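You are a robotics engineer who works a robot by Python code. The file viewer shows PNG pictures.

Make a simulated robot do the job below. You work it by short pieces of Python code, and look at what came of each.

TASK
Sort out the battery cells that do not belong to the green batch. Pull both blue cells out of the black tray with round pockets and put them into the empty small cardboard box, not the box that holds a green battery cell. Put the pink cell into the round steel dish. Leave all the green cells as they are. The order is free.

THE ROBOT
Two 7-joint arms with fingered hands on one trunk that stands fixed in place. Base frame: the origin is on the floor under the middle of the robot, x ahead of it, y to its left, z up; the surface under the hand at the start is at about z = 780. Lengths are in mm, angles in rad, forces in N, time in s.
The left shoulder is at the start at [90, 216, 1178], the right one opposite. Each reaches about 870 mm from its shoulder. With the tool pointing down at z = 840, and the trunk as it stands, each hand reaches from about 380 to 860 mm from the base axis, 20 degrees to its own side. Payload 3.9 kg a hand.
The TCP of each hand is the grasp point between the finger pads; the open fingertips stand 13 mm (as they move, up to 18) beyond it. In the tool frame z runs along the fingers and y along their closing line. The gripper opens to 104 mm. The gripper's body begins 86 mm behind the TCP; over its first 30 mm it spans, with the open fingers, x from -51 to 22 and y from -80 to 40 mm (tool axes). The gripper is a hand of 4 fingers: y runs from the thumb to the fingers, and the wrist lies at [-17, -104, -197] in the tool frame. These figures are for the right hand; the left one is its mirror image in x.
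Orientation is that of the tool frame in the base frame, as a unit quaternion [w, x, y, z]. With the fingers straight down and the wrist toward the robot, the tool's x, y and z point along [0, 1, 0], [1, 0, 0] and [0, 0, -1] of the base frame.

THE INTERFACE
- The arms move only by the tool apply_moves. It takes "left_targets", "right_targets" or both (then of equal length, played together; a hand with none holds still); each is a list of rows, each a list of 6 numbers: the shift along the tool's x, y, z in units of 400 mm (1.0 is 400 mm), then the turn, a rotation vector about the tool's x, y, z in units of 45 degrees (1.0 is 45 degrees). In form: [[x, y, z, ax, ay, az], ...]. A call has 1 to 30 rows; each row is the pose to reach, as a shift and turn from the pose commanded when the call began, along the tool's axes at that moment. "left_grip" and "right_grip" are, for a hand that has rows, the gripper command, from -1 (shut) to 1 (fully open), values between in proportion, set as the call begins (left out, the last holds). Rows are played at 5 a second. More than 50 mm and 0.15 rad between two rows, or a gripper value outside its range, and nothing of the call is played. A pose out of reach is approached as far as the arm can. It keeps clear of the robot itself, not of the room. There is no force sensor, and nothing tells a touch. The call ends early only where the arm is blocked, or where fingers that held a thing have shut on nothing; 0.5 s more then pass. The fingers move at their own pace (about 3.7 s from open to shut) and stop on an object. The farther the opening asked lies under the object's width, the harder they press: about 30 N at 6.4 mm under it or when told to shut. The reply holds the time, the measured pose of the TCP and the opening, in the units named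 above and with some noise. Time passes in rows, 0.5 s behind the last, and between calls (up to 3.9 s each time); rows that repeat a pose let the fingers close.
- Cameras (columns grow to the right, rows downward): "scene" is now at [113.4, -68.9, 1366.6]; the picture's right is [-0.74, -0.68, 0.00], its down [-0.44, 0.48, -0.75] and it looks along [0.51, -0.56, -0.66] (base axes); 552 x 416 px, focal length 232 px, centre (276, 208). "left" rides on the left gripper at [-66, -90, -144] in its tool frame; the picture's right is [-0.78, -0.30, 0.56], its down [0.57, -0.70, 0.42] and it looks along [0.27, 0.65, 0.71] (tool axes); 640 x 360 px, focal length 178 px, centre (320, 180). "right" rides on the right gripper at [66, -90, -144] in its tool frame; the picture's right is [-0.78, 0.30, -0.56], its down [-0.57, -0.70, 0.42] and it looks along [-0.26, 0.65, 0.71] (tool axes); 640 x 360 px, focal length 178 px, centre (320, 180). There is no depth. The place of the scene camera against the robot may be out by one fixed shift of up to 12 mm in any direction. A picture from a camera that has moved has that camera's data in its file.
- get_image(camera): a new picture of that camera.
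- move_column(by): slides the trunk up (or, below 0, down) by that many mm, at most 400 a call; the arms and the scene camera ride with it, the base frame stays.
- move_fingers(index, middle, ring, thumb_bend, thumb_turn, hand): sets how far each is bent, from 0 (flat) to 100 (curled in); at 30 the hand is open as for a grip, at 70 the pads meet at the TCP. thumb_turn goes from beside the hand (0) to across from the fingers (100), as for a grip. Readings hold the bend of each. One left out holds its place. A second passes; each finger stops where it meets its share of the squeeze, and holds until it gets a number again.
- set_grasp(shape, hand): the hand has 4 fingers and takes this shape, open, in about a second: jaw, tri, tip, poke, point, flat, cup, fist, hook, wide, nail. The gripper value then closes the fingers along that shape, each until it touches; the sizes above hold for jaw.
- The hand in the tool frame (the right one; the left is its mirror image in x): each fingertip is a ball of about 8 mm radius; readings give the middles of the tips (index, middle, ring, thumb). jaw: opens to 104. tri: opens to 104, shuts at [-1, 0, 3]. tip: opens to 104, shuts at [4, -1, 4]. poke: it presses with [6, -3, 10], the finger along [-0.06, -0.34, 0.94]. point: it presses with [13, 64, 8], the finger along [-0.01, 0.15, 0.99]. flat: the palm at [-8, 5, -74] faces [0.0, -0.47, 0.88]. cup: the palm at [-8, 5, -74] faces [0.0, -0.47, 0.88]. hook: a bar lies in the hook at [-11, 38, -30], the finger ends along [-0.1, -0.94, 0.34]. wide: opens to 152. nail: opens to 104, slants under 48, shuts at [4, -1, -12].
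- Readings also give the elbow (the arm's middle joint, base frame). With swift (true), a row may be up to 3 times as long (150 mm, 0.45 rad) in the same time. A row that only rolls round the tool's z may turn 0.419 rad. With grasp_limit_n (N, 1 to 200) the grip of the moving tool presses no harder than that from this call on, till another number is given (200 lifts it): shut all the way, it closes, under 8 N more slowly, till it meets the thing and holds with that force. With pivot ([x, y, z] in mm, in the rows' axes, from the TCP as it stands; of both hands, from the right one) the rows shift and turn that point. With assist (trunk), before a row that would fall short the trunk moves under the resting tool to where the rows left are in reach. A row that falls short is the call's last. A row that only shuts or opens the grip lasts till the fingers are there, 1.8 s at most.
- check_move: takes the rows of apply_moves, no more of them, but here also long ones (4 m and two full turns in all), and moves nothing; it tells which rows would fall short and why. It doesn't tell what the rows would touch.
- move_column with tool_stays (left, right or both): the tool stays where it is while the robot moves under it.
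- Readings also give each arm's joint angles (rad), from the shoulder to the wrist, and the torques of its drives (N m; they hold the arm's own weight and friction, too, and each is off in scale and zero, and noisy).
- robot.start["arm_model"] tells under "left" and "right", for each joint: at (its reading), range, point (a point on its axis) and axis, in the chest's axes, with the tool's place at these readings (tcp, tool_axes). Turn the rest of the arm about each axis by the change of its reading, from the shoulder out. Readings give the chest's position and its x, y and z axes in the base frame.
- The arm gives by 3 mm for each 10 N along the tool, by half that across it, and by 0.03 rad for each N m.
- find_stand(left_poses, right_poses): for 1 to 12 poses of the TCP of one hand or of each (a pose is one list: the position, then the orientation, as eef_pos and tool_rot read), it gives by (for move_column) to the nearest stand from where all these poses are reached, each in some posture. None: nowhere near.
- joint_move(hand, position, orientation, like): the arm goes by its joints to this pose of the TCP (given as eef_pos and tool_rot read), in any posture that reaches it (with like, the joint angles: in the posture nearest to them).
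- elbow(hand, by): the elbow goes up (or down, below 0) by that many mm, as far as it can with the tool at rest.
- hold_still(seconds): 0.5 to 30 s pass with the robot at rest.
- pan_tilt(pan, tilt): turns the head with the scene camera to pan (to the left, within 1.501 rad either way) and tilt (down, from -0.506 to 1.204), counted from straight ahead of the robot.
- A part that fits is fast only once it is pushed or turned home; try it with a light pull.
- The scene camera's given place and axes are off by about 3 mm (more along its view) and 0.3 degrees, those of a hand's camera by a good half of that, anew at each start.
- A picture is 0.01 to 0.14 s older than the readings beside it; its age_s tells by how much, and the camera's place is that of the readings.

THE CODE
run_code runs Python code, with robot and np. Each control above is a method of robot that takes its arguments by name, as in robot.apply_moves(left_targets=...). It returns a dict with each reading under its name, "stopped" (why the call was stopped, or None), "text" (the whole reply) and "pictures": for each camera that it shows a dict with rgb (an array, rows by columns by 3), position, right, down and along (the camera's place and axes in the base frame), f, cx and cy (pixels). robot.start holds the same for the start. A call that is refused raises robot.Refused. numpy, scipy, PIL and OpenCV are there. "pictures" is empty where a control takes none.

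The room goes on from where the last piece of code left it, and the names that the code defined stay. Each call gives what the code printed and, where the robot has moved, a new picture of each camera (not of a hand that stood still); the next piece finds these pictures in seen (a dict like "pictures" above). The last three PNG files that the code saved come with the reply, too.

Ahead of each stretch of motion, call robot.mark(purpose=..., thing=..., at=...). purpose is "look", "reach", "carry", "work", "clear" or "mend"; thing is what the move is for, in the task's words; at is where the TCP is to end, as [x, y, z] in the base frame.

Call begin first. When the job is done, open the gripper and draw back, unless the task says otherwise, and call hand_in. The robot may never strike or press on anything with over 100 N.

Request:
begin()

```text
The code runs in /workdir/runs/start0.
time: 0.0
left_eef_pos: [606.5, 0.2, 1165.6]
left_tool_rot: [0.0, 0.707, 0.707, 0.0]
left_width: 104.0
left_shape: jaw
left_bend: [30.0, 30.0, 30.0, 30.0, 98.0]
left_fingertips: [[-12.2, 59.0, 2.5], [10.5, 59.7, 3.1], [35.3, 60.0, -0.3], [-0.2, -60.8, 1.5]]
left_joint angles: [1.81, 0.826, -1.173, 1.375, -1.794, 1.494, -2.199]
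left_joint torques: [13.34, 2.51, 12.11, -1.79, 0.4, -0.36, 0.16]
left_elbow: [341.5, 311.6, 1284.7]
right_eef_pos: [385.0, -468.7, 1035.1]
right_tool_rot: [0.0, 0.707, 0.707, 0.0]
right_width: 103.7
right_shape: jaw
right_bend: [30.0, 30.0, 30.0, 30.0, 98.0]
right_fingertips: [[11.9, 58.4, 3.3], [-10.4, 59.4, 3.6], [-35.3, 58.8, 0.0], [0.2, -60.0, 0.9]]
right_joint angles: [-0.264, 0.885, 0.822, 2.365, 1.203, -1.717, 0.185]
right_joint torques: [3.34, 12.68, 4.51, 2.11, -0.57, 0.97, 0.04]
right_elbow: [22.9, -462.1, 991.4]
trunk travel left (down, up): [-606.0, 334.0]
chest position: [-1.5, -0.3, 1154.5]
chest axes: [[1.0, 0.0, -0.0002], [0.0, 1.0, 0.0001], [0.0002, -0.0001, 1.0]]
head pan, tilt: [-0.827, 0.716]
at 0 s; pictures: scene, right, left
```

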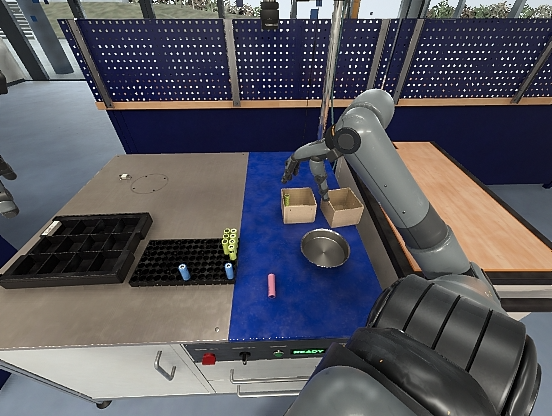

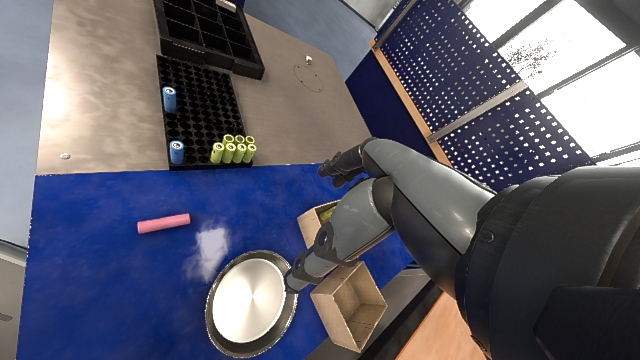

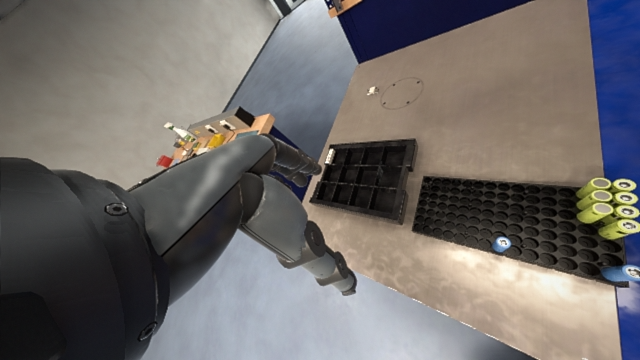

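```python
from PIL import Image
import cv2
S=robot.start
print(S.keys())
for k,p in S['pictures'].items():
    print(k,{a:b for a,b in p.items() if a!='rgb'})
def up(p,name,box=None,s=3):
    im=Image.fromarray(np.array(p['rgb']).astype(np.uint8))
    if box: im=im.crop(box)
    im=im.resize((int(im.width*s),int(im.height*s)),Image.LANCZOS); im.save(name)
up(S['pictures']['scene'],'a.png',(120,160,380,320),5)
up(S['pictures']['right'],'b.png',(100,40,420,360),4)
up(S['pictures']['left'],'c.png',(400,140,640,320),5)
print(S['arm_model'])
```

```text
dict_keys(['stopped', 'text', 'time', 'left_eef_pos', 'left_tool_rot', 'left_width', 'left_shape', 'left_bend', 'left_fingertips', 'left_joint angles', 'left_joint torques', 'left_elbow', 'right_eef_pos', 'right_tool_rot', 'right_width', 'right_shape', 'right_bend', 'right_fingertips', 'right_joint angles', 'right_joint torques', 'right_elbow', 'trunk travel left (down, up)', 'chest position', 'chest axes', 'head pan, tilt', 'pictures', 'arm_model'])
scene {'position': array([ 113.4,  -68.9, 1366.6]), 'right': array([-0.7358, -0.6772,  0.    ]), 'down': array([-0.4445,  0.4829, -0.7544]), 'along': array([ 0.5109, -0.5551, -0.6564]), 'f': 231.6, 'cx': 276.0, 'cy': 208.0, 'age_s': 0.027}
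right {'position': array([ 293.9, -402.5, 1180.5]), 'right': array([ 0.2973, -0.7758,  0.5565]), 'down': array([-0.7009, -0.5732, -0.4244]), 'along': array([ 0.6483, -0.2639, -0.7141]), 'f': 178.5, 'cx': 320.0, 'cy': 180.0, 'age_s': 0.029}
left {'position': array([ 515.3,  -67.5, 1309.4]), 'right': array([-0.2965, -0.776 , -0.5566]), 'down': array([-0.7022,  0.5722, -0.4237]), 'along': array([ 0.6473,  0.2652, -0.7146]), 'f': 178.5, 'cx': 320.0, 'cy': 180.0, 'age_s': 0.013}
{'left': {'at': [1.80938, 0.82554, -1.17199, 1.37462, -1.7942, 1.494, -2.19964], 'range': [[-1.15192, 2.96706], [-0.40143, 2.56563], [-2.56563, 2.56563], [0.03491, 2.51327], [-2.86234, 2.86234], [-2.00713, 2.00713], [-3.00197, 3.00197]], 'point': [[69.8, 153.7, 0.1], [89.8, 215.7, 24.3], [162.7, 252.0, 54.1], [343.5, 309.9, 130.5], [422.1, 239.4, 171.1], [501.6, 16.4, 208.7], [534.7, 16.4, 164.8]], 'axis': [[0.0, -0.9554, -0.2954], [-0.2364, -0.287, 0.9283], [-0.8405, -0.419, -0.3436], [0.4071, -0.07, -0.9107], [-0.5145, 0.8062, -0.292], [0.6457, 0.5883, 0.4868], [-0.602, 0.0, 0.7985]], 'slides': [False, False, False, False, False, False, False], 'tcp': [606.1, -0.4, 12.2], 'tool_axes': [[-0.0001, 1.0, -0.0001], [1.0, 0.0001, 0.0002], [0.0002, -0.0001, -1.0]]}, 'right': {'at': [-0.26285, 0.88575, 0.82222, 2.3651, 1.20323, -1.71723, 0.185], 'range': [[-1.15192, 2.96706], [-0.40143, 2.56563], [-2.56563, 2.56563], [0.03491, 2.51327], [-2.86234, 2.86234], [-2.00713, 2.00713], [-3.00197, 3.00197]], 'point': [[69.8, -153.4, 0.1], [64.5, -222.7, 0.8], [45.7, -289.1, -51.7], [24.6, -459.7, -162.8], [111.4, -466.9, -90.7], [280.1, -485.2, 78.8], [313.2, -485.2, 34.9]], 'axis': [[0.0, -0.9553, 0.2956], [-0.9657, 0.0768, 0.2481], [-0.2165, -0.766, -0.6053], [-0.6098, -0.3781, 0.6965], [0.6887, 0.182, 0.7018], [0.1469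, -0.9829, 0.1108], [0.6019, -0.0001, -0.7985]], 'slides': [False, False, False, False, False, False, False], 'tcp': [384.5, -468.4, -117.8], 'tool_axes': [[0.0, 1.0, -0.0001], [1.0, 0.0, 0.0001], [0.0001, -0.0001, -1.0]]}}
at 0 s; pictures: a.png, b.png, c.png
```

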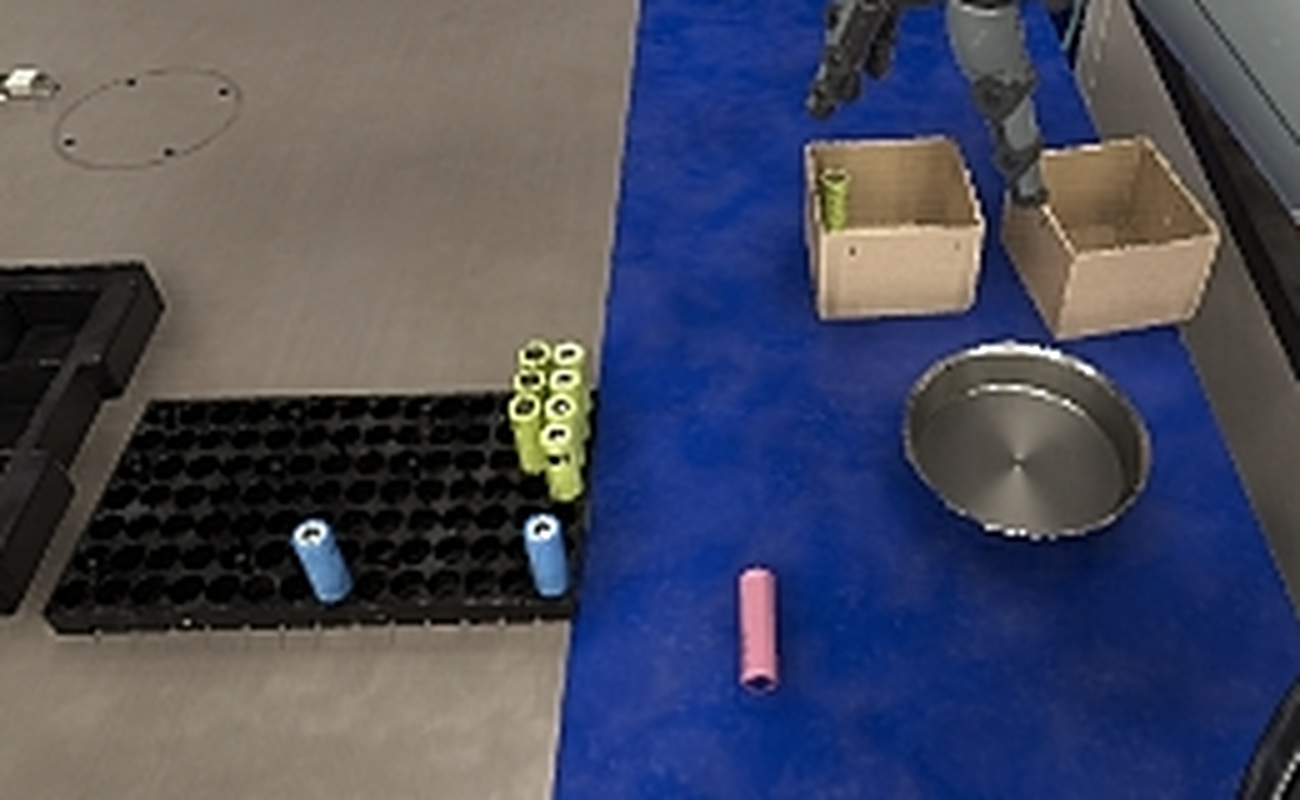

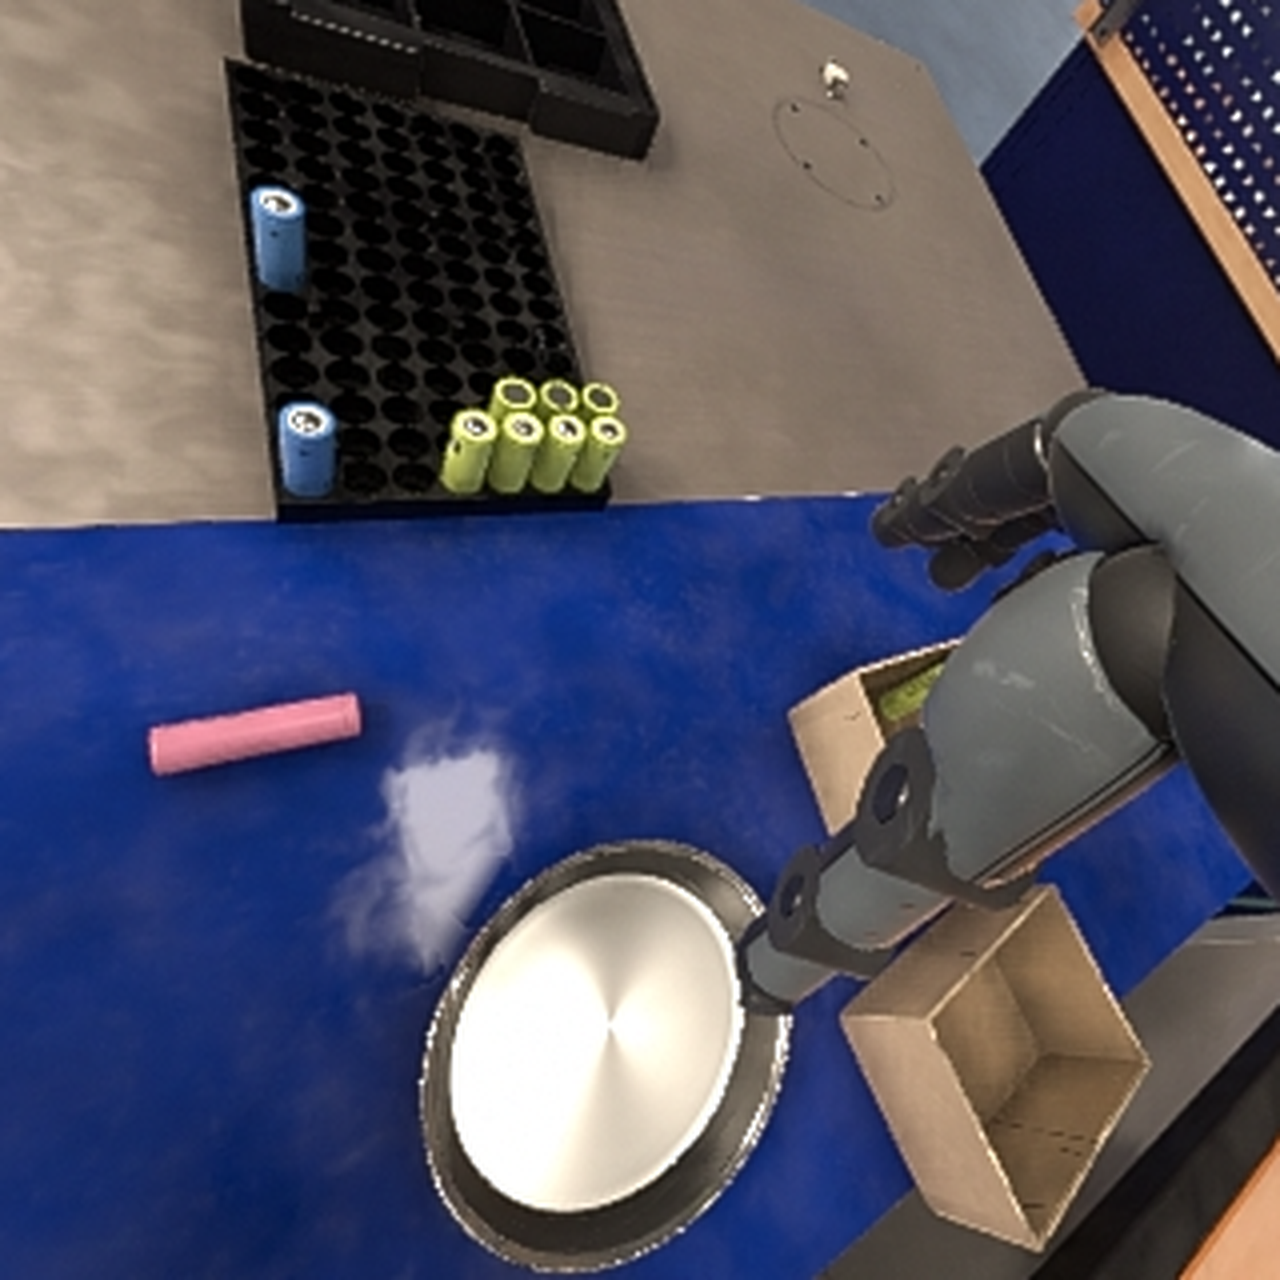

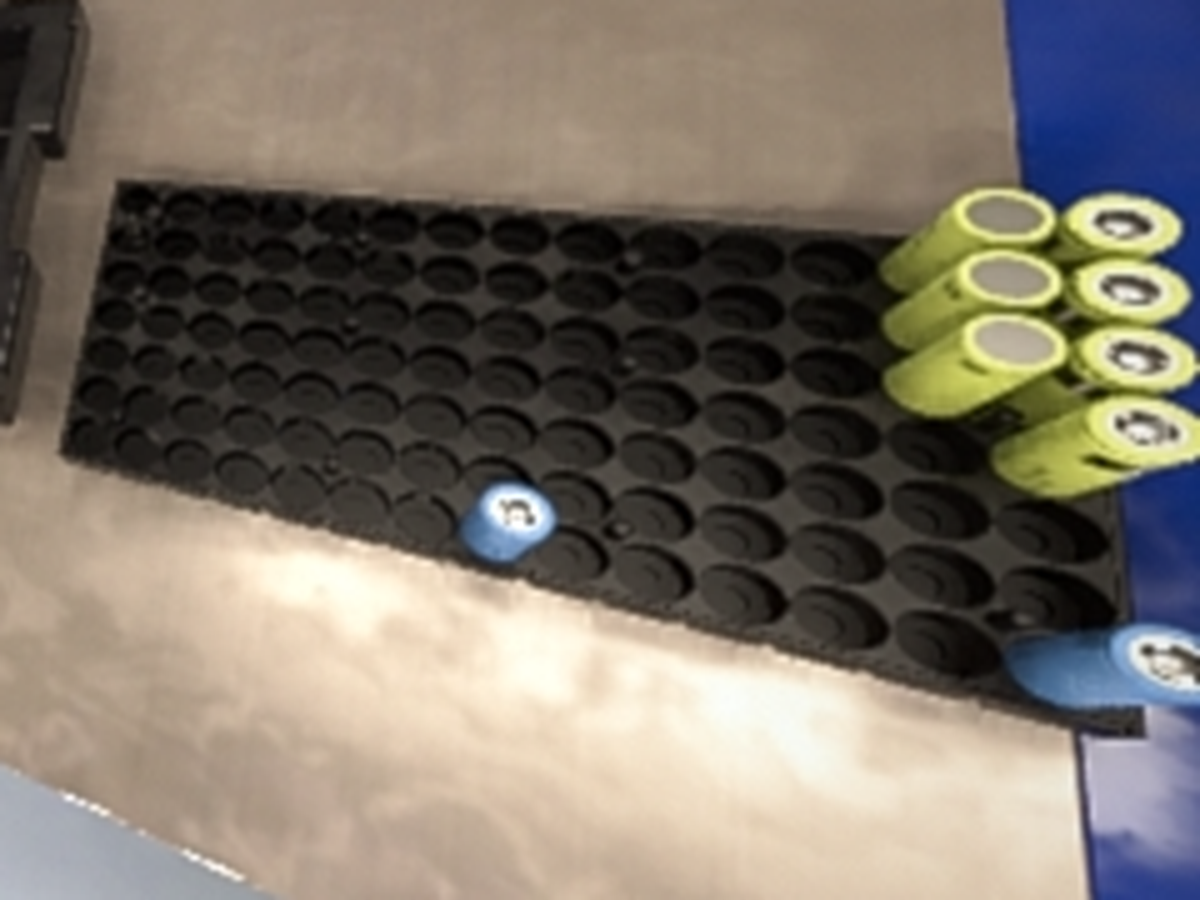

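```python
P0=S['pictures']
def ray(p,u,v):
    d=p['along']+p['right']*(u-p['cx'])/p['f']+p['down']*(v-p['cy'])/p['f']
    return np.array(p['position'],float),d/np.linalg.norm(d)
def tri(obs):
    A=np.zeros((3,3));b=np.zeros(3);rs=[]
    for p,u,v in obs:
        o,d=ray(p,u,v);M=np.eye(3)-np.outer(d,d);A+=M;b+=M@o;rs.append((o,M))
    x=np.linalg.solve(A,b)
    return x.round(1),[round(float(np.linalg.norm(M@(x-o))),1) for o,M in rs]
def onz(p,u,v,z):
    o,d=ray(p,u,v);return (o+d*(z-o[2])/d[2]).round(1)
def proj(p,X):
    d=np.array(X,float)-p['position'];z=d@p['along']
    return np.array([p['cx']+p['f']*(d@p['right'])/z,p['cy']+p['f']*(d@p['down'])/z]).T
sc=lambda x,y:(P0['scene'],120+x/5,160+y/5)
ri=lambda x,y:(P0['right'],100+x/4,40+y/4)
le=lambda x,y:(P0['left'],400+x/5,140+y/5)
print('blue1 top',tri([sc(312,533),ri(278,203),le(517,512)]))
print('blue2 top',tri([sc(543,527),ri(307,420),le(1170,660)]))
print('green near',tri([sc(557,433),ri(474,427),le(1148,427)]))
print('green far',tri([sc(569,354),ri(608,431),le(1123,225)]))
print('green far2',tri([sc(535,354),ri(600,398),le(1003,214)]))
print('tray corner near right',tri([sc(576,600),ri(277,507),le(1143,708)]))
print('tray corner near left',tri([sc(46,612),ri(224,58),le(60,452)]))
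print('tray corner far left',tri([sc(150,400),ri(520,138),le(118,181)]))
print('pink ends',tri([sc(757,572),ri(358,715)]),tri([sc(760,682),ri(153,750)]))
print('dish centre',tri([sc(1018,462),ri(611,1025)]))
print('box corners',tri([sc(1075,254),ri(928,1022)]),tri([sc(1218,235),ri(1040,1247)]),tri([sc(1142,139),ri(1150,1062)]),tri([sc(1058,338),ri(843,1017)]))
print('ring screws',tri([sc(169,152),ri(808,165)]),tri([sc(224,92),ri(880,198)]),tri([sc(131,82),ri(863,142)]),tri([sc(70,142),ri(795,107)]))
```

```text
blue1 top (array([ 546.7, -171. ,  846. ]), [5.7, 3.9, 3.7])
blue2 top (array([ 458.8, -257.3,  846.8]), [6.4, 4.1, 4.5])
green near (array([ 503.5, -303.6,  847.3]), [6.7, 3.3, 5.0])
green far (array([ 548.6, -349.5,  846.8]), [7.6, 4.1, 5.0])
green far2 (array([ 563.9, -335. ,  847.4]), [7.8, 4.0, 5.3])
tray corner near right (array([ 442.2, -259.8,  794.7]), [8.4, 2.9, 8.9])
tray corner near left (array([649.7, -52.2, 795.6]), [4.9, 3.5, 3.3])
tray corner far left (array([ 759.6, -163. ,  795.2]), [6.2, 4.4, 3.2])
pink ends (array([ 386. , -343. ,  772.6]), [1.7, 1.7]) (array([ 338.3, -294.1,  772.5]), [2.3, 2.3])
dish centre (array([ 321.3, -523.3,  761.2]), [0.6, 0.6])
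box corners (array([ 376. , -664.8,  817.1]), [0.1, 0.1]) (array([ 310.4, -760.5,  815.1]), [3.5, 3.5]) (array([ 427.2, -870.5,  785.3]), [3.9, 3.9]) (array([ 374.4, -662.8,  734.1]), [0.7, 0.7])
ring screws (array([1042.4, -303.1,  776.2]), [5.4, 5.4]) (array([1092.2, -379.6,  777.7]), [5.6, 5.6]) (array([1161.8, -326.9,  781.1]), [3.9, 3.9]) (array([1117. , -251.3,  777.3]), [5.0, 5.0])
at 0 s; pictures: none, as the robot has not moved
```

```python
sets={'b1':[(312,533),(278,203),(517,512)],'b2':[(543,527),(307,420),(1170,660)],'gn':[(557,433),(474,427),(1148,427)],'gf':[(569,354),(608,431),(1123,225)],'gf2':[(535,354),(600,398),(1003,214)],
'g3':[(524,407),(514,394),(1014,343)],'tnl':[(46,612),(224,58),(60,452)],'tfl':[(150,400),(520,138),(118,181)]}
A=np.zeros((3,3));b=np.zeros(3)
for k,(s,r,l) in sets.items():
    X,e=tri([ri(*r),le(*l)]);print(k,X,e,(proj(P0['scene'],X)-np.array(sc(*s)[1:])).round(1))
    o,d=ray(*sc(*s));M=np.eye(3)-np.outer(d,d);A+=M;b+=M@(X-o)
sh=np.linalg.solve(A,b);print(sh)
print(np.linalg.solve(A+0.05*np.eye(3),b))
```

```text
b1 [ 546.5 -173.5  852.2] [0.3, 0.3] [ 0.6 -4.2]
b2 [ 459.4 -259.5  853.9] [0.4, 0.4] [ 0.4 -4.7]
gn [ 503.4 -305.3  854.2] [0.4, 0.4] [ 0.5 -4.2]
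gf [ 548.2 -350.6  854.2] [0.1, 0.1] [ 0.4 -4.3]
gf2 [ 563.4 -336.4  854.9] [0.5, 0.5] [ 0.4 -4.4]
g3 [ 532.9 -305.9  854.2] [0.3, 0.3] [ 0.9 -4.3]
tnl [648.8 -55.  802.1] [0.6, 0.6] [-0.  -3.6]
tfl [ 757.5 -165.2  802.1] [0.6, 0.6] [ 0.3 -3.4]
[ 1.86442275 -5.72099529 12.05030184]
[ 2.66009404 -5.99778828 11.00824912]
at 0 s; pictures: none, as the robot has not moved
```

```python
SH=np.array([1.9,-5.7,12.0])
def fix(p):
    q=dict(p);q['position']=p['position']+SH;return q
Ps=fix(P0['scene'])
sc=lambda x,y:(Ps,120+x/5,160+y/5)
print('pink ends',tri([sc(757,572),ri(358,715)]),tri([sc(760,682),ri(153,750)]))
print('dish centre',tri([sc(1018,462),ri(611,1025)]))
print('box corners',tri([sc(1075,254),ri(928,1022)]),tri([sc(1218,235),ri(1040,1247)]),tri([sc(1142,139),ri(1150,1062)]),tri([sc(1058,338),ri(843,1017)]))
print('ring screws',tri([sc(169,152),ri(808,165)]),tri([sc(224,92),ri(880,198)]),tri([sc(131,82),ri(863,142)]),tri([sc(70,142),ri(795,107)]))
print('box1',tri([sc(821,320),ri(789,713)]),tri([sc(822,233),ri(860,670)]))
print('screw',tri([(Ps,217.5,329.5),(P0['right'],65.5,156)]))
up(Ps,'a.png',(260,170,380,280),10)
up(P0['right'],'b.png',(280,190,420,360),7)
up(P0['right'],'c.png',(120,70,280,250),7)
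```

```text
pink ends (array([ 382.9, -345.4,  792.5]), [0.2, 0.2]) (array([ 337.3, -298.2,  789.5]), [1.3, 1.3])
dish centre (array([ 318.4, -515.6,  790.1]), [1.8, 1.8])
box corners (array([ 364.7, -635.6,  859.8]), [2.1, 2.1]) (array([ 306.8, -735.6,  846.3]), [1.4, 1.4]) (array([ 407.9, -813.4,  838.2]), [0.9, 0.9]) (array([ 365.6, -639.8,  775.4]), [2.4, 2.4])
ring screws (array([1035.7, -305.8,  786.6]), [0.8, 0.8]) (array([1085.3, -381.7,  788. ]), [0.8, 0.8]) (array([1155.5, -329.4,  790.7]), [2.5, 2.5]) (array([1111.2, -254.5,  786.9]), [1.2, 1.2])
box1 (array([ 499.8, -533.3,  783.3]), [2.6, 2.6]) (array([ 500.5, -532.6,  867.1]), [2.6, 2.6])
screw (array([ 380.8, -148.8,  779.2]), [1.3, 1.3])
at 0 s; pictures: a.png, b.png, c.png
```

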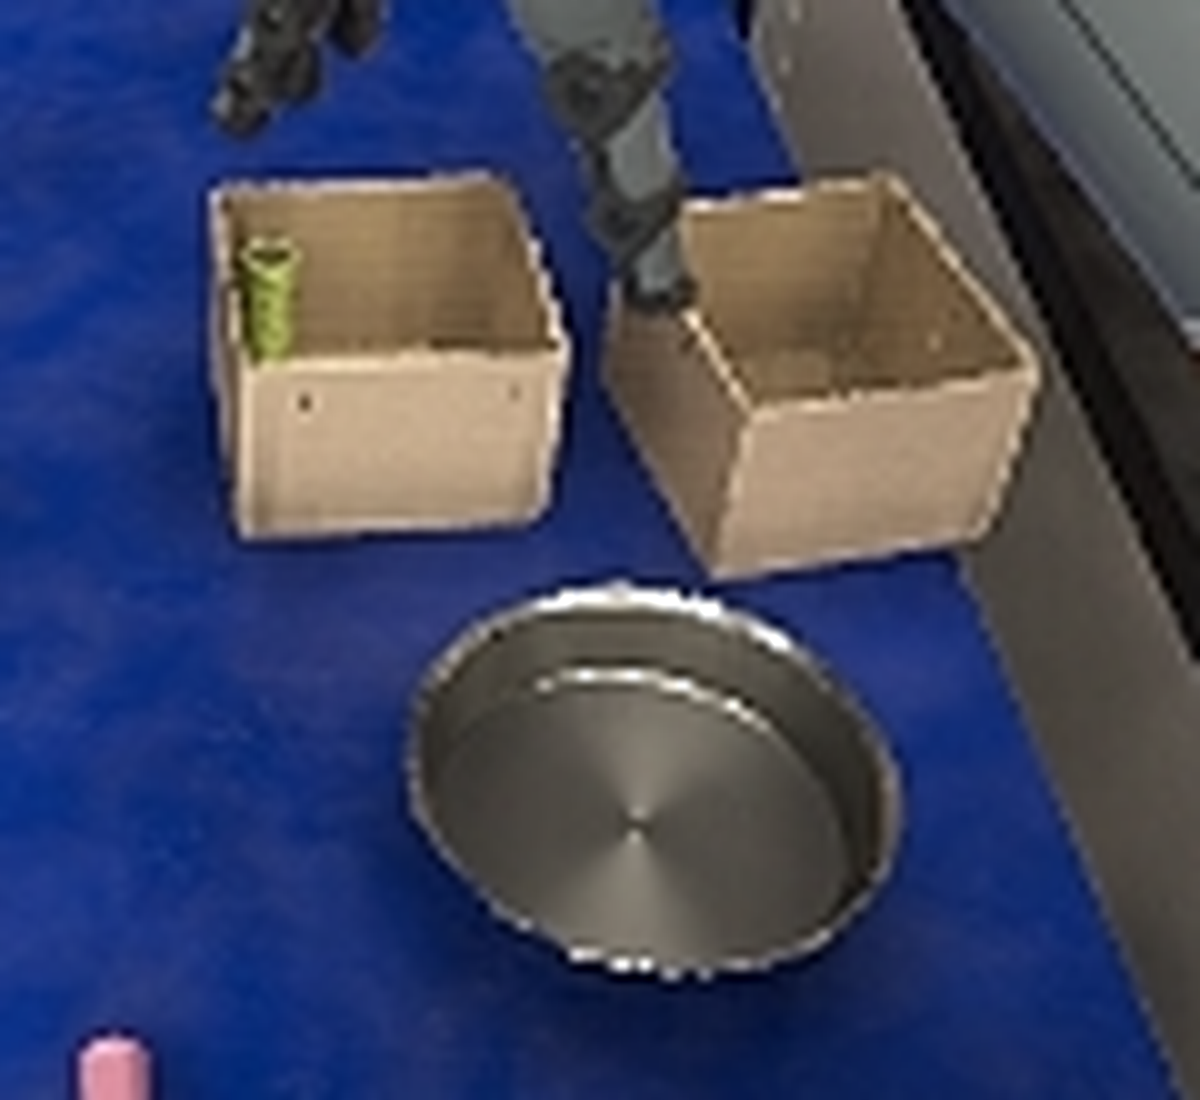

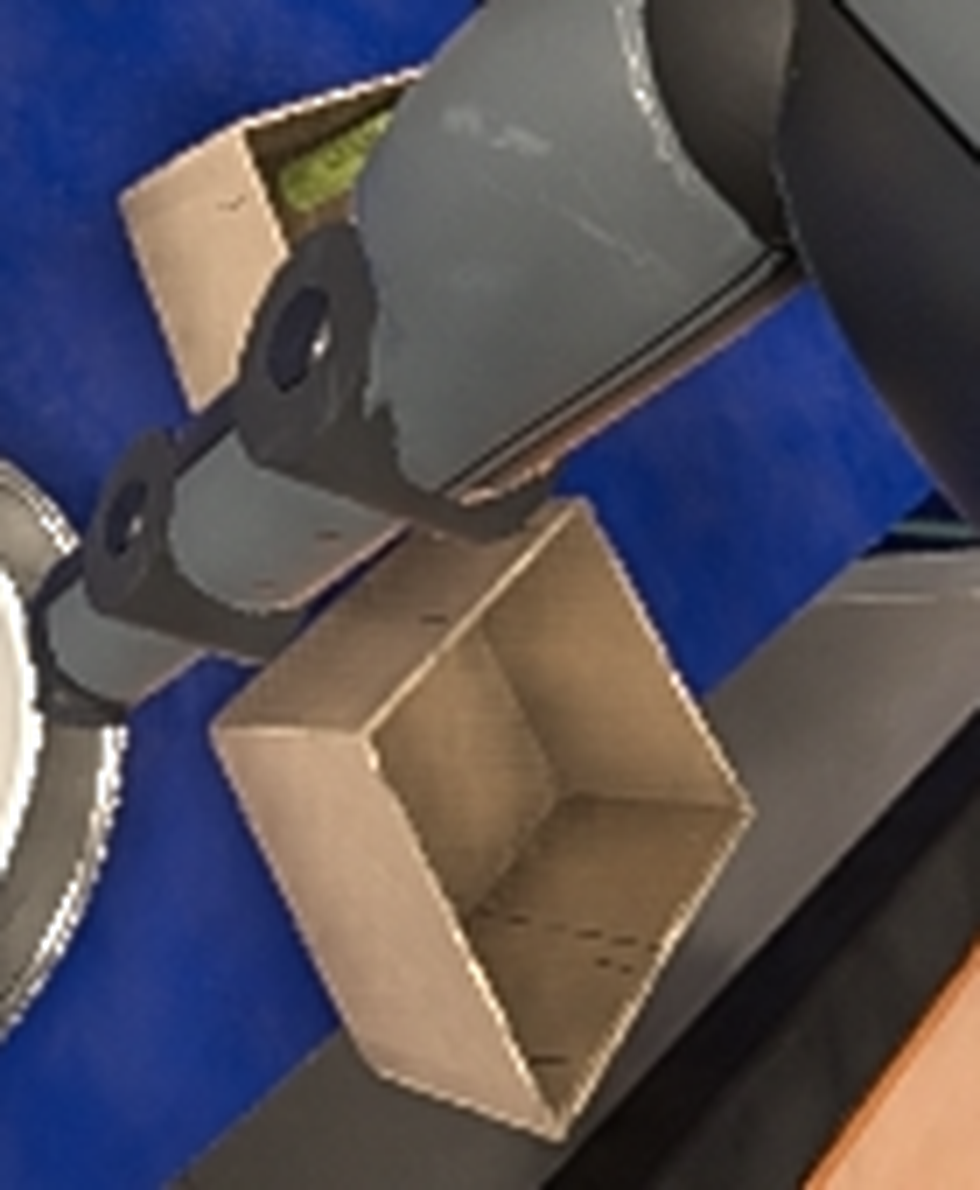

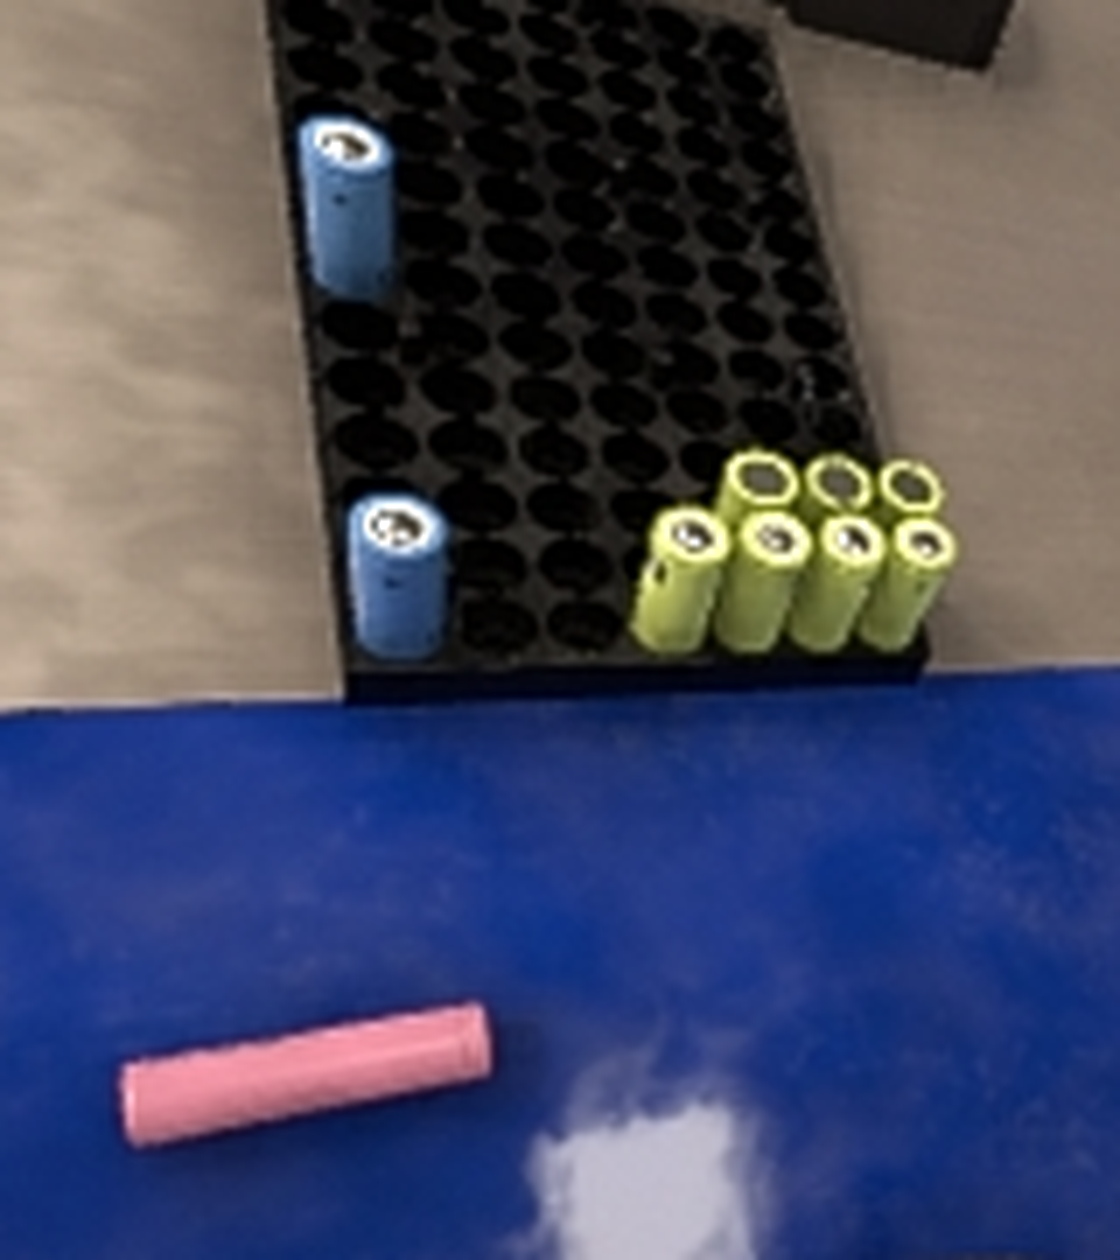

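```python
r2=lambda x,y:(P0['right'],280+x/7,190+y/7)
s2=lambda x,y:(Ps,260+x/10,170+y/10)
for z in (780,785):
    print(z,'bottom R',onz(*r2(212,730),z),onz(*r2(377,1072),z),onz(*r2(558,797),z+2),'S',onz(*s2(716,580),z),onz(*s2(985,538),z),onz(*s2(605,370),z))
for z in (850,855,860,865):
    print(z,'top R',[onz(*r2(*q),z) for q in [(362,735),(560,1141),(754,808),(582,497)]])
    print(z,'top S',[onz(*s2(*q),z) for q in [(750,415),(1038,370),(887,175)]])
print('box1 bottom',onz(*s2(242,540),782),onz(*s2(540,520),782),'top',[onz(*s2(*q),860) for q in [(243,367),(568,347),(495,175),(212,187)]])
from scipy.optimize import least_squares
rimS=[(408,770),(620,590),(900,810),(680,975),(480,640),(800,655),(830,930),(500,925)]
rimR=[(422,1100),(650,840),(790,1030),(570,1272),(500,910),(740,880),(700,1205),(460,1215)]
for z in (805,810,815,820,825,830):
    out=[]
    for pts in ([onz(*s2(*q),z) for q in rimS],[onz(*ri(*q),z) for q in rimR]):
        pts=np.array(pts)[:,:2]
        r=least_squares(lambda c:np.linalg.norm(pts-c[:2],axis=1)-c[2],[320,-510,80]);out.append((r.x.round(1),np.abs(r.fun).max().round(1)))
    print(z,out)
r3=lambda x,y:(P0['right'],120+x/7,70+y/7)
for z in (789,792):
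    print([onz(*r3(*q),z) for q in [(122,1065),(135,1146),(482,1002),(493,1075)]])
print('tray corner', onz(*r3(347,704),782),onz(*r3(345,673),802),onz(*r3(920,684),782),onz(*r3(930,655),802))
```

```text
780 bottom R [ 366.2 -634.5  780. ] [ 305.5 -723.3  780. ] [ 396.6 -778.2  782. ] S [ 360.8 -635.4  780. ] [ 300.  -720.2  780. ] [ 455.7 -704.5  780. ]
785 bottom R [ 365.3 -631.6  785. ] [ 305.4 -719.3  785. ] [ 395.4 -773.5  787. ] S [ 358.7 -630.7  785. ] [ 298.5 -714.8  785. ] [ 452.9 -699.2  785. ]
850 top R [array([ 369.1, -640.2,  850. ]), array([ 305.7, -730.5,  850. ]), array([ 404.7, -798.9,  850. ]), array([ 466., -707.,  850.])]
850 top S [array([ 366. , -644.8,  850. ]), array([ 304.6, -733.3,  850. ]), array([ 401.5, -801.1,  850. ])]
855 top R [array([ 367.9, -636.6,  855. ]), array([ 305.5, -725.6,  855. ]), array([ 403. , -792.9,  855. ]), array([ 463.4, -702.4,  855. ])]
855 top S [array([ 363.6, -639.4,  855. ]), array([ 302.8, -727.1,  855. ]), array([ 398.8, -794.3,  855. ])]
860 top R [array([ 366.8, -633.1,  860. ]), array([ 305.3, -720.6,  860. ]), array([ 401.3, -786.9,  860. ]), array([ 460.8, -697.8,  860. ])]
860 top S [array([ 361.3, -634. ,  860. ]), array([ 301. , -720.9,  860. ]), array([ 396.1, -787.4,  860. ])]
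865 top R [array([ 365.6, -629.5,  865. ]), array([ 305.1, -715.7,  865. ]), array([ 399.7, -780.9,  865. ]), array([ 458.2, -693.2,  865. ])]
865 top S [array([ 358.9, -628.6,  865. ]), array([ 299.2, -714.6,  865. ]), array([ 393.4, -780.5,  865. ])]
box1 bottom [ 497.7 -534.1  782. ] [ 424.1 -616.   782. ] top [array([ 502.6, -537.5,  860. ]), array([ 426.6, -621.8,  860. ]), array([ 505.7, -686.6,  860. ]), array([ 579.6, -608.1,  860. ])]
805 [(array([ 320.6, -525.7,   76.4]), np.float64(3.0)), (array([ 321.4, -519.1,   78. ]), np.float64(1.6))]
810 [(array([ 318.8, -521.8,   75.7]), np.float64(3.0)), (array([ 321. , -517.5,   76.9]), np.float64(1.6))]
815 [(array([ 317. , -517.9,   75.1]), np.float64(3.0)), (array([ 320.7, -516. ,   75.9]), np.float64(1.5))]
820 [(array([ 315.2, -514. ,   74.4]), np.float64(3.0)), (array([ 320.3, -514.4,   74.8]), np.float64(1.6))]
825 [(array([ 313.4, -510. ,   73.7]), np.float64(2.9)), (array([ 319.9, -512.9,   73.8]), np.float64(1.5))]
830 [(array([ 311.7, -506.1,   73.1]), np.float64(2.9)), (array([ 319.5, -511.3,   72.8]), np.float64(1.5))]
[array([ 344.5, -290.9,  789. ]), array([ 331.9, -305.3,  789. ]), array([ 391.5, -337.5,  789. ]), array([ 377.7, -351.4,  789. ])]
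[array([ 344.1, -291.8,  792. ]), array([ 331.6, -306. ,  792. ]), array([ 390.8, -338. ,  792. ]), array([ 377. , -351.8,  792. ])]
tray corner [ 443.2 -258.2  782. ] [ 442.4 -259.2  802. ] [ 552.1 -369.9  782. ] [ 551.1 -368.   802. ]
at 0 s; pictures: none, as the robot has not moved
```

```python
from scipy.spatial.transform import Rotation as Rot, Slerp
from scipy.interpolate import PchipInterpolator
def Ryaw(deg):
    a=np.radians(deg);y=np.array([np.cos(a),np.sin(a),0]);z=np.array([0,0,-1.]);return np.column_stack([np.cross(y,z),y,z])
def quat(R):
    q=Rot.from_matrix(R).as_quat();return [q[3],q[0],q[1],q[2]]
def Rq(q): return Rot.from_quat([q[1],q[2],q[3],q[0]]).as_matrix()
g=robot.get_image(camera='right');print(g['text'])
cur={'p':np.array([385.0,-468.7,1035.3]),'yaw':0.0}
def rows_of(poses,c=None):
    c=c or cur;R0=Ryaw(c['yaw']);out=[]
    for p,yaw in poses:
        d=R0.T@(np.array(p)-c['p'])/400
        rv=Rot.from_matrix(R0.T@Ryaw(yaw)).as_rotvec()/(np.pi/4)
        out.append([float(v) for v in np.r_[d,rv]])
    return out
for name,ps in {'b2':[([459,-259,905],45),([459,-259,843],45)],'b1':[([546,-173,930],45),([546,-173,843],45)],'b1-0':[([546,-173,930],0),([546,-173,843],0)],'b2-35':[([459,-259,905],-45),([459,-259,843],-45)],'b1-35':[([546,-173,930],-35),([546,-173,843],-35)],
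   'box-35':[([383,-710,950],-35),([383,-710,838],-35)],'box55':[([383,-710,950],55),([383,-710,838],55)],'pink':[([361,-321,900],45),([361,-321,798],45),([340,-420,880],45),([320,-515,802],45)]}.items():
    print(name,robot.check_move(right_targets=rows_of(ps))['text'])
```

```text
taken
b2 every row is in reach
right fingertips at the last pose, as now bent (base frame): [[492.0, -209.0, 840.0], [509.0, -224.0, 839.0], [525.0, -242.0, 843.0], [416.0, -301.0, 842.0]]
b1 every row is in reach
right fingertips at the last pose, as now bent (base frame): [[579.0, -123.0, 840.0], [596.0, -138.0, 839.0], [612.0, -156.0, 843.0], [503.0, -215.0, 842.0]]
b1-0 every row is in reach
right fingertips at the last pose, as now bent (base frame): [[605.0, -161.0, 840.0], [606.0, -184.0, 839.0], [605.0, -208.0, 843.0], [486.0, -173.0, 842.0]]
b2-35 every row is in reach
right fingertips at the last pose, as now bent (base frame): [[509.0, -292.0, 840.0], [493.0, -309.0, 839.0], [476.0, -325.0, 843.0], [416.0, -216.0, 842.0]]
b1-35 every row is in reach
right fingertips at the last pose, as now bent (base frame): [[601.0, -197.0, 840.0], [589.0, -216.0, 839.0], [574.0, -235.0, 843.0], [497.0, -138.0, 842.0]]
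box-35 every row is in reach
right fingertips at the last pose, as now bent (base frame): [[438.0, -734.0, 835.0], [426.0, -753.0, 834.0], [411.0, -772.0, 838.0], [334.0, -675.0, 837.0]]
box55 right hand would fall short: row 2 (row 2: the arm is stretched; short by 13.0 mm and 0.0 rad; the last pose is in reach with the trunk moved by -50.0 mm; with assist the robot looks for a place from which the rows are in reach)
right fingertips at the last pose, as now bent (base frame): [[407.0, -655.0, 835.0], [426.0, -667.0, 834.0], [445.0, -682.0, 838.0], [348.0, -759.0, 837.0]]
pink every row is in reach
right fingertips at the last pose, as now bent (base frame): [[353.0, -465.0, 799.0], [370.0, -480.0, 798.0], [386.0, -498.0, 802.0], [277.0, -557.0, 801.0]]
at 0 s; pictures: scene
```

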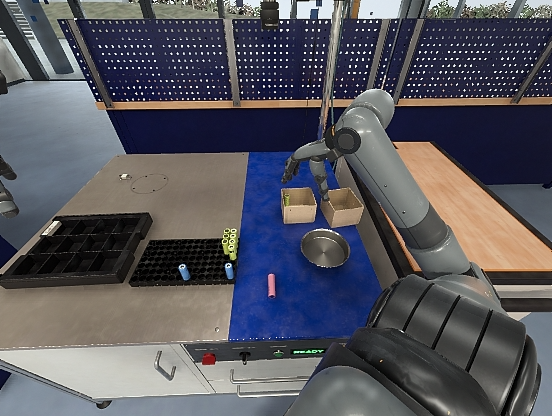

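```python
robot.mark(purpose='reach',thing='blue cell at the tray corner',at=[459.4,-259.5,846])
r=robot.set_grasp(shape='tri',hand='right');print(r['text'])
```

```text
time: 0.9
left_eef_pos: [606.5, 0.2, 1165.7]
left_tool_rot: [0.0, 0.707, 0.707, 0.0]
left_width: 104.0
left_shape: jaw
left_bend: [30.0, 30.0, 30.0, 30.0, 98.0]
left_fingertips: [[-12.2, 59.0, 2.5], [10.5, 59.7, 3.1], [35.3, 60.0, -0.3], [-0.2, -60.8, 1.5]]
left_joint angles: [1.81, 0.826, -1.173, 1.375, -1.794, 1.494, -2.199]
left_joint torques: [13.24, 2.96, 11.34, -2.02, 0.4, -0.39, 0.14]
left_elbow: [341.5, 311.6, 1284.7]
right_eef_pos: [384.9, -468.7, 1035.1]
right_tool_rot: [0.0, 0.707, 0.707, 0.0]
right_width: 104.0
right_shape: tri
right_bend: [30.0, 30.0, 93.0, 30.0, 98.0]
right_fingertips: [[11.9, 58.4, 3.3], [-10.4, 59.4, 3.6], [-30.1, -7.6, -50.9], [0.2, -60.0, 0.9]]
right_joint angles: [-0.264, 0.885, 0.822, 2.365, 1.203, -1.717, 0.185]
right_joint torques: [3.56, 12.68, 4.49, 1.97, -0.56, 0.96, 0.02]
right_elbow: [22.9, -462.1, 991.4]
trunk travel left (down, up): [-606.0, 334.0]
chest position: [-1.6, -0.4, 1154.5]
chest axes: [[1.0, 0.0, -0.0001], [0.0, 1.0, 0.0001], [0.0001, -0.0001, 1.0]]
head pan, tilt: [-0.827, 0.716]
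at 1 s; pictures: scene
```

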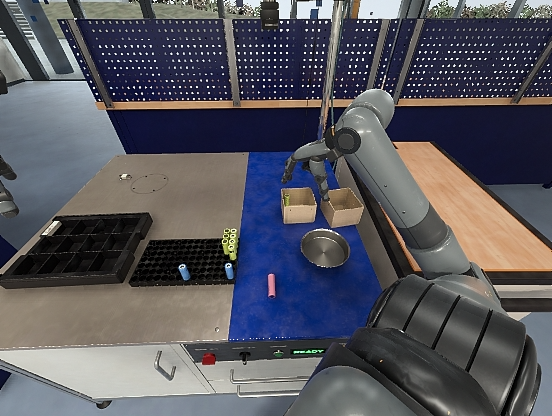

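```python
def path(way,step=35,ease=True,n=None):
    """way: list of (pos,yaw); smooth path from the commanded pose"""
    pts=np.array([np.r_[cur['p'],cur['yaw']]]+[np.r_[p,y] for p,y in way],float)
    d=np.r_[0,np.cumsum(np.maximum(np.linalg.norm(np.diff(pts[:,:3],axis=0),axis=1),np.abs(np.diff(pts[:,3]))*4)+1e-6)]
    f=PchipInterpolator(d,pts)
    if n is None: n=max(2,int(np.ceil(d[-1]/step*(1.3 if ease else 1))))
    t=(np.arange(n)+0.5)/n
    v=np.minimum(1,np.minimum(t,1-t)/0.22) if ease else np.ones(n)
    s=np.cumsum(v)/v.sum()*d[-1]
    return [(q[:3],q[3]) for q in f(s)]
def brief(r):
    print('t',r['time'],'stopped',r['stopped'])
    for k in ('right_eef_pos','right_tool_rot','right_width','right_bend','right_fingertips','right_joint angles','right_joint torques','right_elbow','chest position'): print(' ',k,np.array(r[k]).tolist())
def play(poses,width=None,grip=None,**kw):
    if width is not None: grip=width/52-1
    if grip is not None: kw['right_grip']=float(grip)
    r=robot.apply_moves(right_targets=rows_of(poses),**kw)
    if r['stopped'] is None:
        cur['p']=np.array(poses[-1][0],float);cur['yaw']=float(poses[-1][1])
    else: print(r['text'])
    brief(r);return r
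ps=path([([450,-280,925],-33),([459.4,-259.5,890],-35)],step=40)
print([(p.round(),round(y)) for p,y in ps])
print(robot.check_move(right_targets=rows_of(ps))['text'])
r=play(ps,width=40)
```

```text
[(array([ 388., -458., 1033.]), -2), (array([ 398., -428., 1026.]), -8), (array([ 409., -391., 1011.]), -15), (array([ 421., -358.,  993.]), -21), (array([ 431., -328.,  971.]), -26), (array([ 441., -302.,  948.]), -30), (array([ 451., -278.,  923.]), -33), (array([ 457., -264.,  899.]), -35), (array([ 459., -259.,  890.]), -35)]
right hand would fall short: row 3, 4, 5 (row 3: joint 4, 6 at its end (1 is at the shoulder); short by 10.0 mm and 0.035 rad; another posture of the arm reaches the last pose; with assist the robot looks for a place from which the rows are in reach)
right fingertips at the last pose, as now bent (base frame): [[514.0, -283.0, 887.0], [502.0, -303.0, 886.0], [435.0, -279.0, 941.0], [410.0, -225.0, 889.0]]
t 3.1 stopped None
  right_eef_pos [411.0, -398.3, 1016.2]
  right_tool_rot [-0.003, 0.787, 0.616, -0.001]
  right_width 39.0
  right_bend [55.0, 55.0, 95.0, 55.0, 100.0]
  right_fingertips [[8.6, 27.2, 4.5], [-11.5, 27.2, 4.0], [-30.2, -7.2, -54.3], [1.1, -29.0, 3.0]]
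  right_joint angles [0.058, 0.581, 0.447, 2.506, 0.623, -2.014, 0.394]
  right_joint torques [6.53, 9.92, 2.22, 3.25, -0.62, 0.99, 0.1]
  right_elbow [112.2, -390.9, 922.2]
  chest position [-1.5, -0.4, 1154.2]
at 3 s; pictures: scene, right
```

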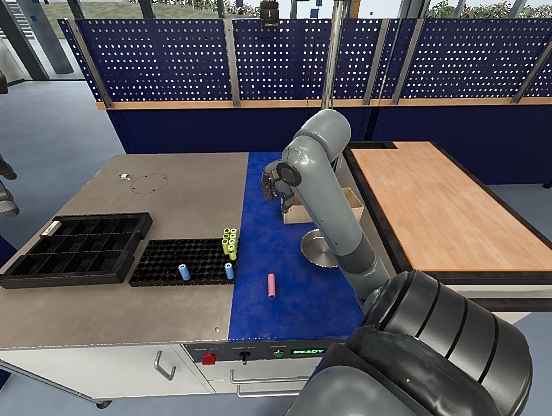

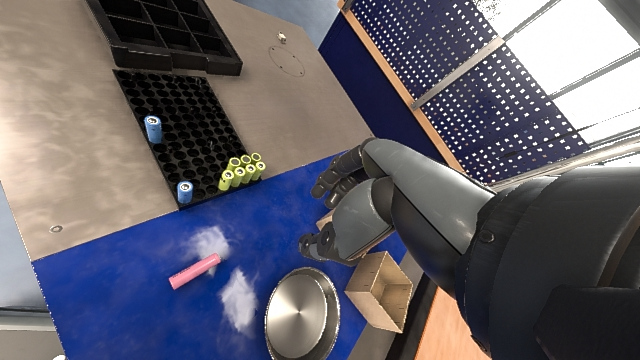

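```python
print(r['text'][:400]); print(r['text'][-500:])
c=robot.check_move(right_targets=[[0,0,0,0,0,0]]);print(c)
R=Rq(r['right_tool_rot']);print((np.array(r['right_fingertips'])@R.T+r['right_eef_pos']).round(1))
print((np.array(r['right_fingertips'])@Ryaw(ps[2][1]).T+ps[2][0]).round(1),ps[2])
print(R.round(4))
for row in ([2,0,0,0,0,0],[0,2,0,0,0,0],[0,0,2,0,0,0]):
    print(robot.check_move(right_targets=[row])['text'][-150:])
```

```text
time: 3.1
left_eef_pos: [606.7, -0.2, 1165.4]
left_tool_rot: [0.0, 0.707, 0.707, 0.0]
left_width: 104.0
left_shape: jaw
left_bend: [30.0, 30.0, 30.0, 30.0, 98.0]
left_fingertips: [[-12.2, 59.0, 2.5], [10.5, 59.7, 3.1], [35.3, 60.0, -0.3], [-0.2, -60.8, 1.5]]
left_joint angles: [1.81, 0.824, -1.173, 1.374, -1.794, 1.494, -2.201]
left_joint torques: [12.8, 2.9, 12.87, -1.91, 0.37, -0.42, 0.13]
left_
t_joint torques: [6.53, 9.92, 2.22, 3.25, -0.62, 0.99, 0.1]
right_elbow: [112.2, -390.9, 922.2]
right hand out of reach, approached as far as the arm can: row 3 (row 3: joint 4, 6 at its end (1 is at the shoulder); short by 8.0 mm and 0.017 rad)
right joints allow a turn about the tool's z of: [0.0, -3.84]
trunk travel left (down, up): [-606.0, 334.0]
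chest position: [-1.5, -0.4, 1154.2]
chest axes: [[1.0, 0.0, -0.0002], [0.0, 1.0, 0.0002], [0.0002, -0.0002, 1.0]]
head pan, tilt: [-0.827, 0.716]
{'stopped': None, 'text': 'every row is in reach\nright fingertips at the last pose, as now bent (base frame): [[437.0, -396.0, 1010.0], [432.0, -416.0, 1010.0], [394.0, -426.0, 1068.0], [380.0, -391.0, 1011.0]]', 'every row is in reach': '', 'right fingertips at the last pose, as now bent (base frame)': [[437.0, -396.0, 1010.0], [432.0, -416.0, 1010.0], [394.0, -426.0, 1068.0], [380.0, -391.0, 1011.0]], 'pictures': {}}
[[ 439.4 -396.5 1011.6]
 [ 434.6 -416.  1012. ]
 [ 397.  -426.1 1070.5]
 [ 383.1 -390.3 1013.4]]
[[ 437.9 -389.9 1006.6]
 [ 432.6 -409.3 1007.1]
 [ 394.5 -418.2 1065.4]
 [ 381.7 -382.3 1008.1]] (array([ 409.38859881, -391.00745206, 1011.10185961]), np.float64(-15.319996642603233))
[[ 0.2402  0.9707 -0.0053]
 [ 0.9707 -0.2402  0.0035]
 [ 0.0021 -0.006  -1.    ]]
ingertips at the last pose, as now bent (base frame): [[630.0, 380.0, 1010.0], [625.0, 361.0, 1010.0], [588.0, 350.0, 1068.0], [573.0, 385.0, 1011.0]]
s at the last pose, as now bent (base frame): [[1213.0, -589.0, 1007.0], [1208.0, -609.0, 1007.0], [1171.0, -619.0, 1065.0], [1156.0, -585.0, 1008.0]]
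ingertips at the last pose, as now bent (base frame): [[434.0, -395.0, 210.0], [429.0, -415.0, 210.0], [392.0, -425.0, 268.0], [378.0, -391.0, 211.0]]
at 3 s; pictures: scene
```

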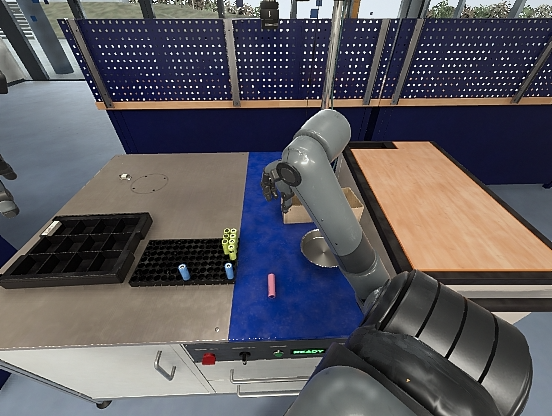

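```python
KEY='right fingertips at the last pose, as now bent (base frame)'
def infer(r):
    f=lambda row:np.array(robot.check_move(right_targets=[row])[KEY])
    t0=f([0]*6)
    R=np.column_stack([(f([6 if j==i else 0 for j in range(6)])-t0).mean(0)/2400 for i in range(3)])
    U,_,V=np.linalg.svd(R);R=U@V
    return (t0-np.array(r['right_fingertips'])@R.T).mean(0),R
p,R=infer(r);print(p,R.round(4))
cur={'p':p,'R':R,'yaw':float(np.degrees(np.arctan2(R[1,1],R[0,1])))}
def rows_of(poses,c=None):
    c=c or cur;R0=c['R'];out=[]
    for p,yaw in poses:
        d=R0.T@(np.array(p)-c['p'])/400
        rv=Rot.from_matrix(R0.T@Ryaw(yaw)).as_rotvec()/(np.pi/4)
        out.append([float(v) for v in np.r_[d,rv]])
    return out
def chk(ps): return robot.check_move(right_targets=rows_of(ps))['text'].split('\n')[0]
def play(poses,width=None,grip=None,**kw):
    t=chk(poses)
    if not t.startswith('every row'): raise RuntimeError(t)
    if width is not None: grip=width/52-1
    if grip is not None: kw['right_grip']=float(grip)
    r=robot.apply_moves(right_targets=rows_of(poses),**kw)
    if r['stopped'] is None and 'out of reach' not in r['text']:
        cur['p']=np.array(poses[-1][0],float);cur['yaw']=float(poses[-1][1]);cur['R']=Ryaw(cur['yaw'])
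        brief(r)
    else:
        print(r['text']);raise RuntimeError('move ended early')
    return r
P1=dict(seen) if 'right' in seen else None
P1=r['pictures'];print(P1.keys())
for yaw in (-35,-25,35,45):
    for way in ([([452,-280,925],yaw),([459.4,-259.5,890],yaw)],[([455,-340,960],(yaw-14)/2),([461,-272,912],yaw),([459.4,-259.5,890],yaw)]):
        ps=path(way,step=40)
        ps2=ps+[([459.4,-259.5,z],yaw) for z in (865,845,880,920)]+[(np.array([459.4,-259.5,945])*(1-t)+np.array([383,-710,945])*t+np.array([30,0,0])*np.sin(np.pi*t),yaw*(1-t)-35*t) for t in np.linspace(0.05,1,11)]+[([383,-710,z],-35) for z in (900,870,838)]
        print(yaw,len(ps),len(ps2),chk(ps2[:30]))
```

```text
Traceback (most recent call last):
  File "code10", line 9, in <module>
    p,R=infer(r);print(p,R.round(4))
        ~~~~~^^^
  File "code10", line 6, in infer
    R=np.column_stack([(f([6 if j==i else 0 for j in range(6)])-t0).mean(0)/2400 for i in range(3)])
                        ~^^^^^^^^^^^^^^^^^^^^^^^^^^^^^^^^^^^^^^
  File "code10", line 4, in <lambda>
    f=lambda row:np.array(robot.check_move(right_targets=[row])[KEY])
                          ~~~~~~~~~~~~~~~~^^^^^^^^^^^^^^^^^^^^^
Refused: 6 is not a number from -3.75 to 3.75
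at 3 s; pictures: scene
```

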